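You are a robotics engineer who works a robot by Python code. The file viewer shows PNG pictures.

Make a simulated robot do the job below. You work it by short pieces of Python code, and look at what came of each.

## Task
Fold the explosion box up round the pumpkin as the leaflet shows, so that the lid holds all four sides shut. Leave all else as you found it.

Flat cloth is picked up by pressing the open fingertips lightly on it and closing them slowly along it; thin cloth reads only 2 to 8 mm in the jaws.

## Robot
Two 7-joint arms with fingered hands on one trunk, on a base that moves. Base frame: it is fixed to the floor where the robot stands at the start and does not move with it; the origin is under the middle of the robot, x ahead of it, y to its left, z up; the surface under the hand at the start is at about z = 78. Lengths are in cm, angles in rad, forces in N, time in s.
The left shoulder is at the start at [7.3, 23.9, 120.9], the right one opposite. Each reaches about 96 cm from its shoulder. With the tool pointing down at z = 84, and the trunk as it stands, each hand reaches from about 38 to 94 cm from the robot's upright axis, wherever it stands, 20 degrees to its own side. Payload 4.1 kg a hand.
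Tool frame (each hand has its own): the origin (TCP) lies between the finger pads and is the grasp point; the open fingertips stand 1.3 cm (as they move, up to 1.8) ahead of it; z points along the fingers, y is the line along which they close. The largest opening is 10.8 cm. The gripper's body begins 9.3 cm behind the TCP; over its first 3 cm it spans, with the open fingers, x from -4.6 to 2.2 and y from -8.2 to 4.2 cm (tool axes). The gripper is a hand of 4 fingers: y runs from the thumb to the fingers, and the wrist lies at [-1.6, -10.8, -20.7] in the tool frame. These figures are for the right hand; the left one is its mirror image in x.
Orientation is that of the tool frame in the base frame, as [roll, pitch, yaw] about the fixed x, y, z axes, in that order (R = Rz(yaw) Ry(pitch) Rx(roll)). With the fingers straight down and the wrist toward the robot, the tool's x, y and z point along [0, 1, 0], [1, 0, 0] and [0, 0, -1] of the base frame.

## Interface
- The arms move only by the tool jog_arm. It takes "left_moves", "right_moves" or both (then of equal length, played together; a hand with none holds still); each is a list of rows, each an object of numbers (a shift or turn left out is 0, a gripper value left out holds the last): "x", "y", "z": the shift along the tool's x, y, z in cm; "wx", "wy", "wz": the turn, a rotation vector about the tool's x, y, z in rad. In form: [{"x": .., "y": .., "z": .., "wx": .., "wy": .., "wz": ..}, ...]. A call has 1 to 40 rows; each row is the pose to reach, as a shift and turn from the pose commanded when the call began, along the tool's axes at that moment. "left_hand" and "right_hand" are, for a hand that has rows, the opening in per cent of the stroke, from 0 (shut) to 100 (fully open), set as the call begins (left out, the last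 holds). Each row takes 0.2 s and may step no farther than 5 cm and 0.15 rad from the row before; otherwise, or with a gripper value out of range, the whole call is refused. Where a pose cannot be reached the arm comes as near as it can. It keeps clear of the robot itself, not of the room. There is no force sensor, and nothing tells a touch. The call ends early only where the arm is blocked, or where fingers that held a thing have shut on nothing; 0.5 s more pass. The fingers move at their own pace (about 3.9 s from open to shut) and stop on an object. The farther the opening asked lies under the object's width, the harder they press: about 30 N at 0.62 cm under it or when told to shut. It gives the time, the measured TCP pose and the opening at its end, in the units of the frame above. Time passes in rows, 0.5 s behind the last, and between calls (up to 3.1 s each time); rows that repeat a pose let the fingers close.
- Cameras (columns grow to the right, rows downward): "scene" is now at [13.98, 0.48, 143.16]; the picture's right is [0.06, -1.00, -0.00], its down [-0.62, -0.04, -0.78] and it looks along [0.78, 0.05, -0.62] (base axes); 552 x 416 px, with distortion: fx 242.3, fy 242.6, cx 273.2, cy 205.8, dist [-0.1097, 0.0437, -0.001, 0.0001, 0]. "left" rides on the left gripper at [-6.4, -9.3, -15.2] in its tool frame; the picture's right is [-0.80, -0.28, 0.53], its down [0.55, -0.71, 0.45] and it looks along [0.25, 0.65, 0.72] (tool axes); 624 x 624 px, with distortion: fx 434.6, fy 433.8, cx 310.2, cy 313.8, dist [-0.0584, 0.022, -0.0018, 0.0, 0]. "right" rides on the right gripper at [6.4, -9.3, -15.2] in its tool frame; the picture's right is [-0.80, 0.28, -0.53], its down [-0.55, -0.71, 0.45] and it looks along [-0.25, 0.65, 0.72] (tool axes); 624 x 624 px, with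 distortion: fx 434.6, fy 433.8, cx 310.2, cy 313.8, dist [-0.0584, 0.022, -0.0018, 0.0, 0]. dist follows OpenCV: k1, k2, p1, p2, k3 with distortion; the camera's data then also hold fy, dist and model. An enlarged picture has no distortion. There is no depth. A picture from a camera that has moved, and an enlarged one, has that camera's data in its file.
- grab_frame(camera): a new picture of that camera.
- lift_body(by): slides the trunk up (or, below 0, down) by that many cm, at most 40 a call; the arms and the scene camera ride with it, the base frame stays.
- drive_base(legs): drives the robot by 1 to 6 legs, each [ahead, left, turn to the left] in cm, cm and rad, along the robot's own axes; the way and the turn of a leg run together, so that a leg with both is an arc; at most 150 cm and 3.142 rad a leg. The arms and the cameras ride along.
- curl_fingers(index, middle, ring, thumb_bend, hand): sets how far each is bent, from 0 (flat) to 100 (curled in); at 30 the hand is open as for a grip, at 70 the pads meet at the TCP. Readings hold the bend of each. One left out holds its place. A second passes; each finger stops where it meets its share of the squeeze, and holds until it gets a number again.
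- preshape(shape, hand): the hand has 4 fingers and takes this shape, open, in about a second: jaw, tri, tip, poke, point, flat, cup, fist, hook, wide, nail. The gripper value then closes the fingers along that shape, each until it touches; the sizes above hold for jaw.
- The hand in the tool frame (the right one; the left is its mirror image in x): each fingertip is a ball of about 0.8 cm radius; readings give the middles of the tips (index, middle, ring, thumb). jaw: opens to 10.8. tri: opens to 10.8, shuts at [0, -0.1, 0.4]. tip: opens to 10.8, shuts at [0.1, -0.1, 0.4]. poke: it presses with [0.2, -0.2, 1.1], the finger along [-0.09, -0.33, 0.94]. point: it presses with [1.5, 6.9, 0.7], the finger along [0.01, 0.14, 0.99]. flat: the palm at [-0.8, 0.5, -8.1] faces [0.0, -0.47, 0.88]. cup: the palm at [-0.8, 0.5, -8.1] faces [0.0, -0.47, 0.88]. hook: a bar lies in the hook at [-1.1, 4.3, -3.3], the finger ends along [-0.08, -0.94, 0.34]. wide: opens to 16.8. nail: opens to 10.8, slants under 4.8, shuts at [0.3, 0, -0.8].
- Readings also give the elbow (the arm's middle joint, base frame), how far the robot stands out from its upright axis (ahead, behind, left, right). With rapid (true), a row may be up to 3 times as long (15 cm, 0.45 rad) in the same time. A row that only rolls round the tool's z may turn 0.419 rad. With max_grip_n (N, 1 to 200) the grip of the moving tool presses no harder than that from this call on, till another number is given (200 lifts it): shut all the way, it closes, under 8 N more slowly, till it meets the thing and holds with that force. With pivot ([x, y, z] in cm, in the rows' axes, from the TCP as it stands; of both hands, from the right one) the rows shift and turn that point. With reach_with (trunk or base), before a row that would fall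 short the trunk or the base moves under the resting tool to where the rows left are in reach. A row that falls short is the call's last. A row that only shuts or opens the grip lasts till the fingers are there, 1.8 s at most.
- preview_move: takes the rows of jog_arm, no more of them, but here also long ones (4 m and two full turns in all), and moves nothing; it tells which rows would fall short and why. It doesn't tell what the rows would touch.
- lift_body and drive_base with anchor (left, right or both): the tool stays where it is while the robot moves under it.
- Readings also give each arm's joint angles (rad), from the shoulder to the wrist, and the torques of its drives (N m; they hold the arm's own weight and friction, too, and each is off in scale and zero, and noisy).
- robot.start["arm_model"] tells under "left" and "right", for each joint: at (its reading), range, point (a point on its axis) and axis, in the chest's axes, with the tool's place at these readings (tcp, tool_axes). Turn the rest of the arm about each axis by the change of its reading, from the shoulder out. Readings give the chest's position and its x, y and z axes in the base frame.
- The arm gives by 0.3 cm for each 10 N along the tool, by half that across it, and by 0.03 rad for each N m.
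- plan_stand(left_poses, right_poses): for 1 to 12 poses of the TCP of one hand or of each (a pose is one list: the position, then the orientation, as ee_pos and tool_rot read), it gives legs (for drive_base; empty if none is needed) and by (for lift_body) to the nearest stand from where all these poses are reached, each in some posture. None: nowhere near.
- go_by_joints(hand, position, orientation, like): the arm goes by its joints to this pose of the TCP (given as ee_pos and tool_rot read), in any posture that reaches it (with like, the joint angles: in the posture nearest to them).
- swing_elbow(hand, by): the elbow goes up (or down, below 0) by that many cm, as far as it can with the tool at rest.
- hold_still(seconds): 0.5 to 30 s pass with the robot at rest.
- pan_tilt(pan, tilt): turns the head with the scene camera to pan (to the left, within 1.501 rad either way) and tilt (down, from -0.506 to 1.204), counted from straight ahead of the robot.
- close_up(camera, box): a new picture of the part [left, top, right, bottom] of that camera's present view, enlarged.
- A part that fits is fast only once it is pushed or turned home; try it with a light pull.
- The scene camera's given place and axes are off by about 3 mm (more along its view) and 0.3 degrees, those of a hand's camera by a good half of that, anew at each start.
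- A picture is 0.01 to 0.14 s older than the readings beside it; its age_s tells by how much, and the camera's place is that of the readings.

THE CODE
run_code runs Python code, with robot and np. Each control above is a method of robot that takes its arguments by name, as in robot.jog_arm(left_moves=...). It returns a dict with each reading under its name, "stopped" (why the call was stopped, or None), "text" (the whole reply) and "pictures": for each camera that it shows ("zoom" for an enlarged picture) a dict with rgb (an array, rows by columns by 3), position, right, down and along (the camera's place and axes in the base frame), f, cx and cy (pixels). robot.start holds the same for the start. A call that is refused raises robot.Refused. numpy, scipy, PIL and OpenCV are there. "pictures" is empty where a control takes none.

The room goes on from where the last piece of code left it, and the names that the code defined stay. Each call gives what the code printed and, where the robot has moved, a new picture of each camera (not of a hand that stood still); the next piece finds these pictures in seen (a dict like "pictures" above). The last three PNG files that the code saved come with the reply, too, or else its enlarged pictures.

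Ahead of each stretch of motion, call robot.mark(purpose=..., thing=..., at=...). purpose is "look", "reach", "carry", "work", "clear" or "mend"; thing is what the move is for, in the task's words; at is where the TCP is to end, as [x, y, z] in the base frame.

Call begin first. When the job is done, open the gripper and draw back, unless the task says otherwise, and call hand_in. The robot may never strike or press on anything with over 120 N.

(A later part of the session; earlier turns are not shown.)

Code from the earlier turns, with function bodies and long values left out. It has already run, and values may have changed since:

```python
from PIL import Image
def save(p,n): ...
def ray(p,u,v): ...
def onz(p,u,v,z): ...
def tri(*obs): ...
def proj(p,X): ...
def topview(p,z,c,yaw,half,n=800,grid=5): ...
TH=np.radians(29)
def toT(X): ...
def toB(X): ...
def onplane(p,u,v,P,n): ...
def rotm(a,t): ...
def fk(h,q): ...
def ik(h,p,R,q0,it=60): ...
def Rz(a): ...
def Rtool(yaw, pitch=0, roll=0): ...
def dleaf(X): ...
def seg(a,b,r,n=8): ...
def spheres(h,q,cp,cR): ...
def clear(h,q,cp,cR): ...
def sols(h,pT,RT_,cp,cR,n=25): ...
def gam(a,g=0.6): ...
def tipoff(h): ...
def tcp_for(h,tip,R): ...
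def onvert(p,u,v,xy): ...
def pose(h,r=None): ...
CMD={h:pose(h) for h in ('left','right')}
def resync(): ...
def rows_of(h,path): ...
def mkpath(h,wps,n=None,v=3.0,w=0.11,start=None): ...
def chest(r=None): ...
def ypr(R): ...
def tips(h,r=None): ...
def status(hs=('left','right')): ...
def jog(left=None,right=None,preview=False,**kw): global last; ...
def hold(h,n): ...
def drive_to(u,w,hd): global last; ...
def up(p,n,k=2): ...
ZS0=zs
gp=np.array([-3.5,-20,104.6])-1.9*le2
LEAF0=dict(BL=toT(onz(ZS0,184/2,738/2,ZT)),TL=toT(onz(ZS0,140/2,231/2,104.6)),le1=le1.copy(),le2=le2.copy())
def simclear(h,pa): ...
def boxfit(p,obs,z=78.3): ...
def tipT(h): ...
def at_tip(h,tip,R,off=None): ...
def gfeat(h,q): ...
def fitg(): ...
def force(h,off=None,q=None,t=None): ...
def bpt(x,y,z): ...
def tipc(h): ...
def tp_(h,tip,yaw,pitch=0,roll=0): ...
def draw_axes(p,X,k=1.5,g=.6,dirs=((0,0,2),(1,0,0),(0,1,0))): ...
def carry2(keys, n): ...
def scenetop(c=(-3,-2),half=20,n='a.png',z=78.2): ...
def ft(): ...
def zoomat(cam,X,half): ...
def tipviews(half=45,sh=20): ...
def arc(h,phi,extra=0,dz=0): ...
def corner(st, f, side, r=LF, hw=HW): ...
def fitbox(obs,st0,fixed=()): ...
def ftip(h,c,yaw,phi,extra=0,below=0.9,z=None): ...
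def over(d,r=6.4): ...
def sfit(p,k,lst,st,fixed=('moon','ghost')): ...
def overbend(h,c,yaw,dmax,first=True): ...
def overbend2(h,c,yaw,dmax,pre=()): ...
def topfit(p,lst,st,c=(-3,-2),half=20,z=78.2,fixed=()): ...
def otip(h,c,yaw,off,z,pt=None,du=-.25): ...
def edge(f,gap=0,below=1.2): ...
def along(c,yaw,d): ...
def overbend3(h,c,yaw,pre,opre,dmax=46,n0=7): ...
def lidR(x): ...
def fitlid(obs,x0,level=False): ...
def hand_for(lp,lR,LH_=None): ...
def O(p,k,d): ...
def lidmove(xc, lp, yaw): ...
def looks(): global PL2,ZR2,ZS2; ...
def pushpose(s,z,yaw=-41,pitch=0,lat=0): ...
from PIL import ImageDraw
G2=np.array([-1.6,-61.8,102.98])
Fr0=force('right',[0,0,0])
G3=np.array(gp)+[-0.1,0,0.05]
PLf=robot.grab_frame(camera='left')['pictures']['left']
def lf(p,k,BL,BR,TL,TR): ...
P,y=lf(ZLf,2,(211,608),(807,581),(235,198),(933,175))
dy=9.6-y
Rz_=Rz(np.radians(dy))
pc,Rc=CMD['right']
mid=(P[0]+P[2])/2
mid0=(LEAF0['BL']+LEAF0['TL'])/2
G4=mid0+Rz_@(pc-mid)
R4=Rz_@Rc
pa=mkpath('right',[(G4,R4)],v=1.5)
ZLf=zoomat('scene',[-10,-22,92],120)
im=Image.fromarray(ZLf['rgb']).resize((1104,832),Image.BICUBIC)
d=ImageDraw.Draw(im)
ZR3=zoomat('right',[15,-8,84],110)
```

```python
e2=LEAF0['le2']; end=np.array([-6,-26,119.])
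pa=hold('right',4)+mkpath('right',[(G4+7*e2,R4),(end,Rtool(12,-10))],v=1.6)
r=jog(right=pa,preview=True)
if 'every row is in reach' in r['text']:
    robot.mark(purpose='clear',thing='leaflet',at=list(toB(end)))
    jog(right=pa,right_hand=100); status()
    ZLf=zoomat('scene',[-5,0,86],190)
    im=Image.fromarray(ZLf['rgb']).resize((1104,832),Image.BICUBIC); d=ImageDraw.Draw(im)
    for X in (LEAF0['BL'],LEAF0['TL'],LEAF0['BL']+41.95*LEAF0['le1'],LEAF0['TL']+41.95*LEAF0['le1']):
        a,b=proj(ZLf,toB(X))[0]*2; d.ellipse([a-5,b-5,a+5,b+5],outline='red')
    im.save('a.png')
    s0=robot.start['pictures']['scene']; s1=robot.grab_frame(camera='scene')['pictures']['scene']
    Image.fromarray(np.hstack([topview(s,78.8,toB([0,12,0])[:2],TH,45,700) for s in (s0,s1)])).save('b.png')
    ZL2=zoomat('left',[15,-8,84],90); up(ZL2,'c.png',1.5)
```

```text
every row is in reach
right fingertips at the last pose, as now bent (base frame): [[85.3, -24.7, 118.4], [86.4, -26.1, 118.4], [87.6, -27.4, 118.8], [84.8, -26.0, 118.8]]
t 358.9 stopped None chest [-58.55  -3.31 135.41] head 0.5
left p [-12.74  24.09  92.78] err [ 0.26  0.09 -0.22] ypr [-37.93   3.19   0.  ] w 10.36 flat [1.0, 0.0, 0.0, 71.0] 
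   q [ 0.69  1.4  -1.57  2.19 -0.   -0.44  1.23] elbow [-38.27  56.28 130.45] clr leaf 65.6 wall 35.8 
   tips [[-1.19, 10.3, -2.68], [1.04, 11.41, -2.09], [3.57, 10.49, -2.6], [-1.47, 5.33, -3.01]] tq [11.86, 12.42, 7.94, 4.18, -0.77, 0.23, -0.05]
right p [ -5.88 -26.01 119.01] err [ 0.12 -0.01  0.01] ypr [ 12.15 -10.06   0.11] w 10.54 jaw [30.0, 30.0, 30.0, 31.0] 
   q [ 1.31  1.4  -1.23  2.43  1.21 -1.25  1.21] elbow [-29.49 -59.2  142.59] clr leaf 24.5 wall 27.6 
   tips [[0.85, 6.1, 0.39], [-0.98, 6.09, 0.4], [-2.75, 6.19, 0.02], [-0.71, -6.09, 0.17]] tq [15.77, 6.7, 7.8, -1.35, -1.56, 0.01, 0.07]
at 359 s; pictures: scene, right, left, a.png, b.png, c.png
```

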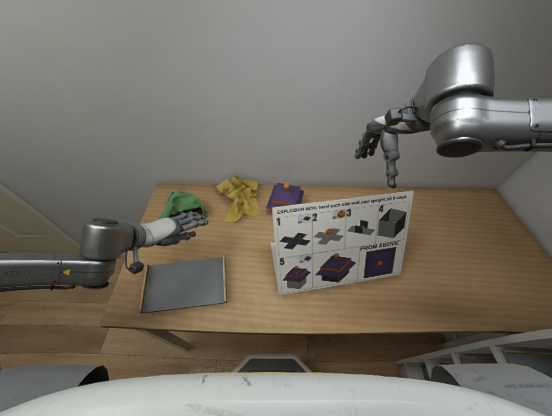

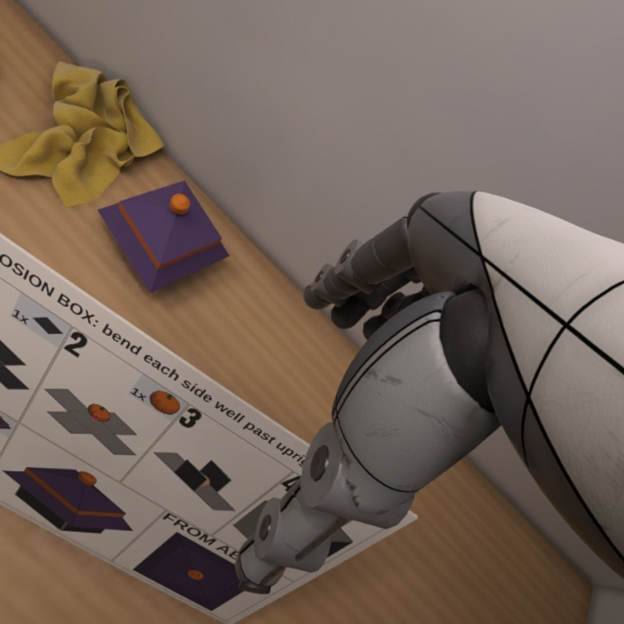

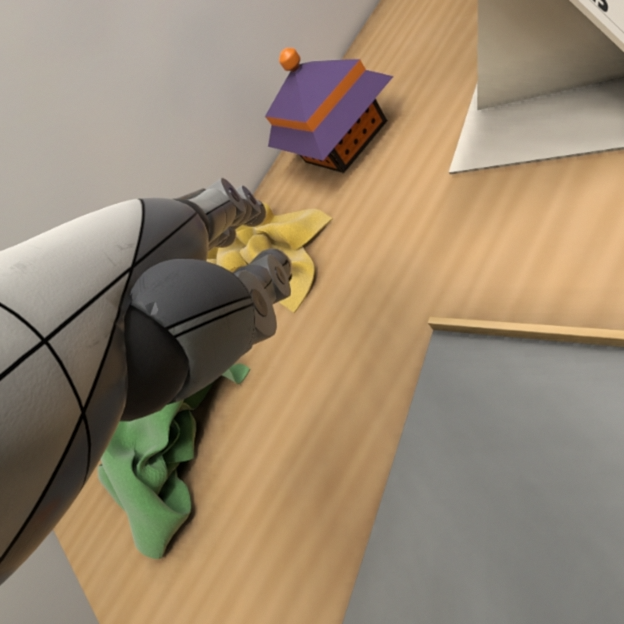

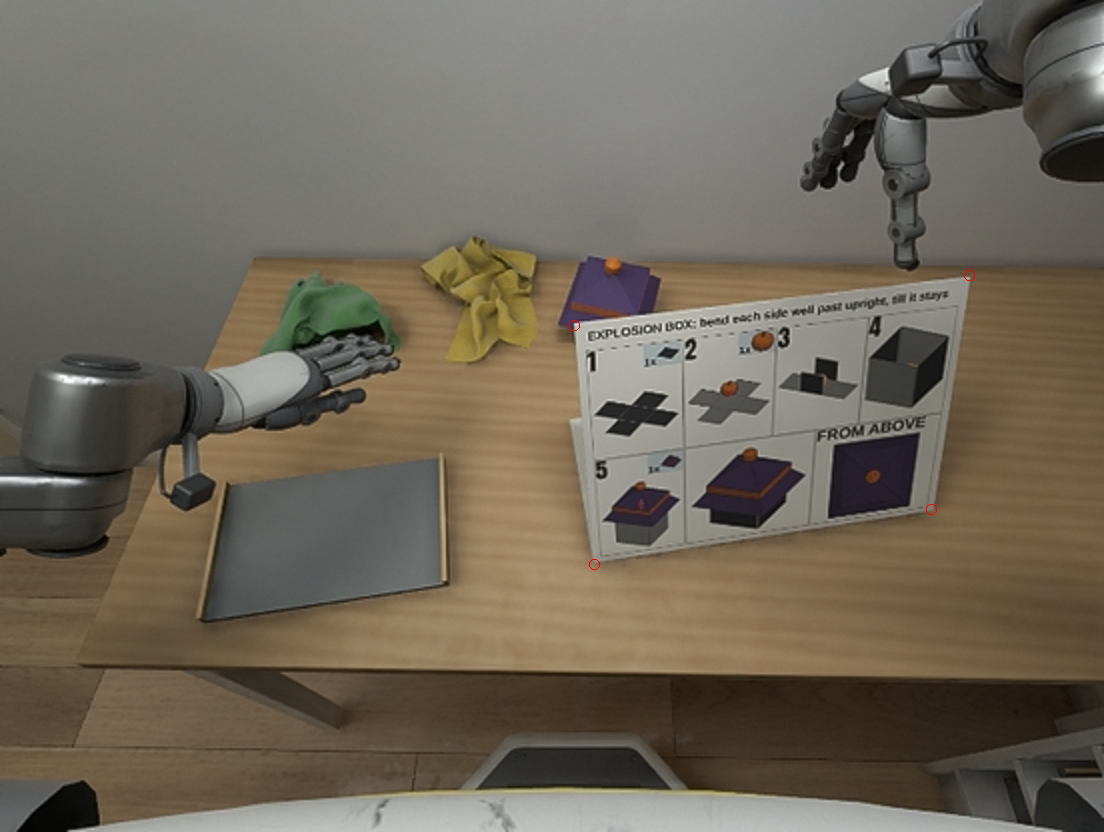

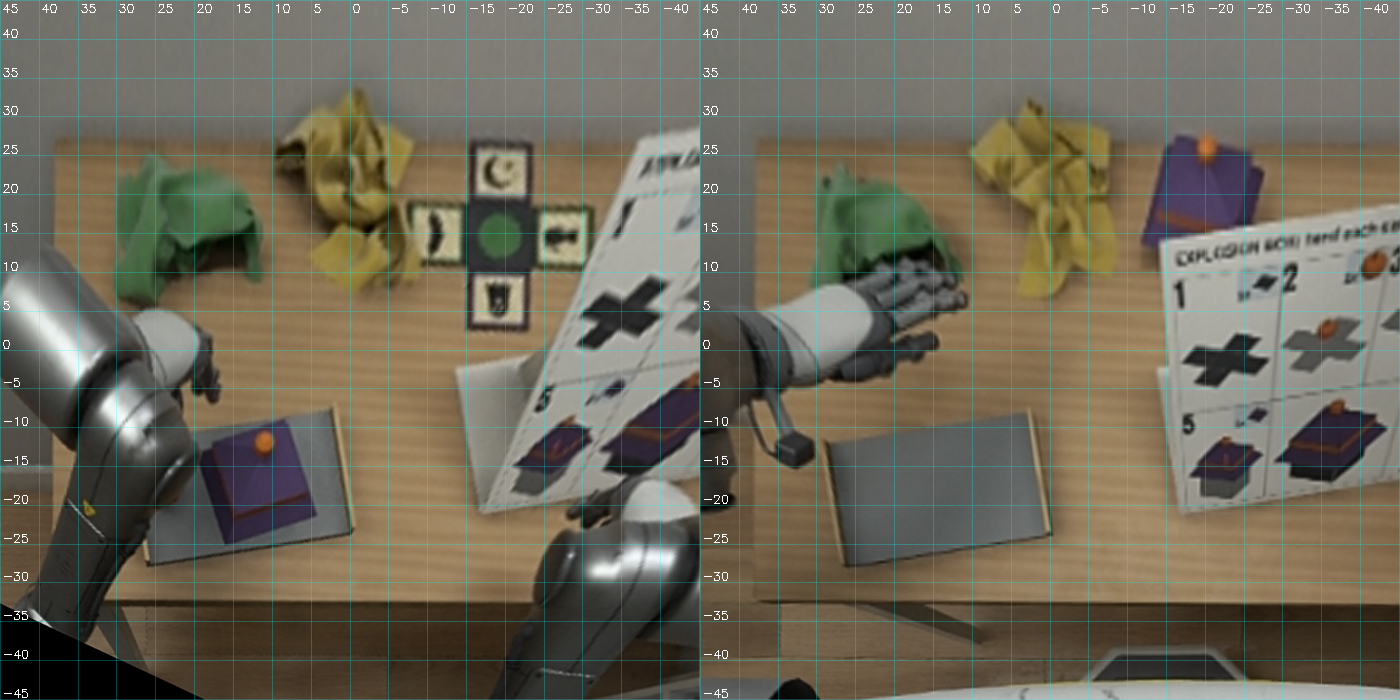

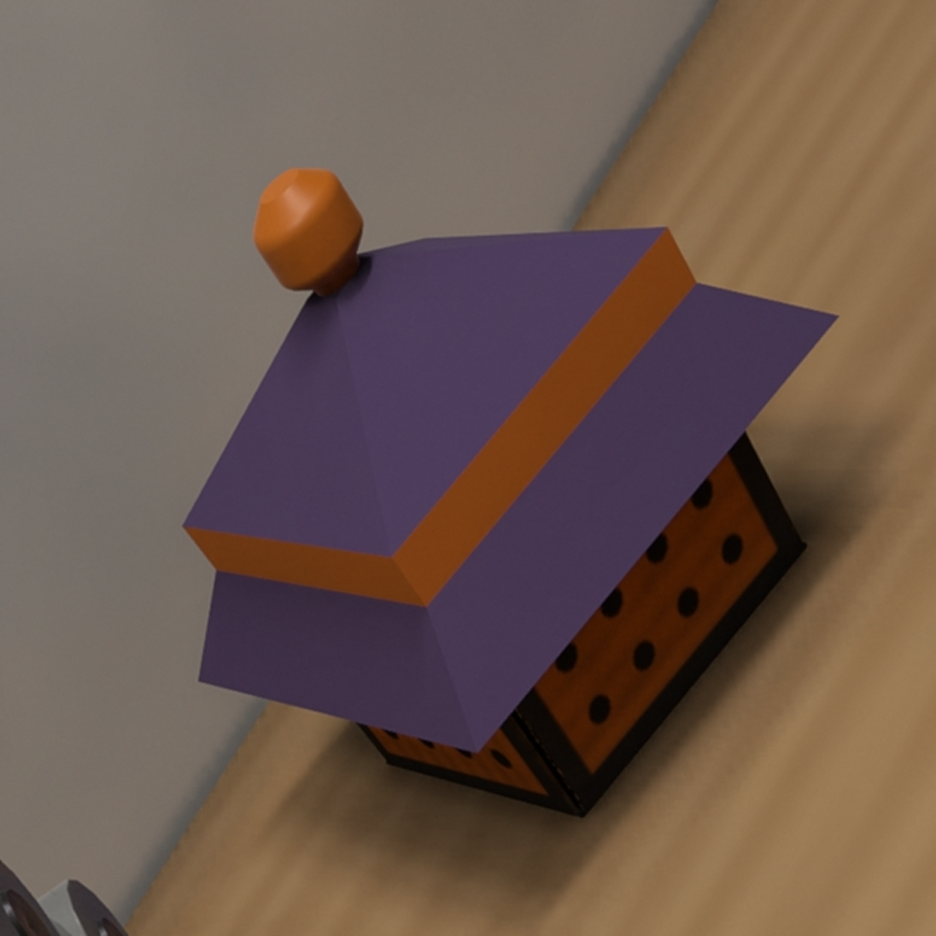

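Request:
hand_in()

```text
Handed in.
```

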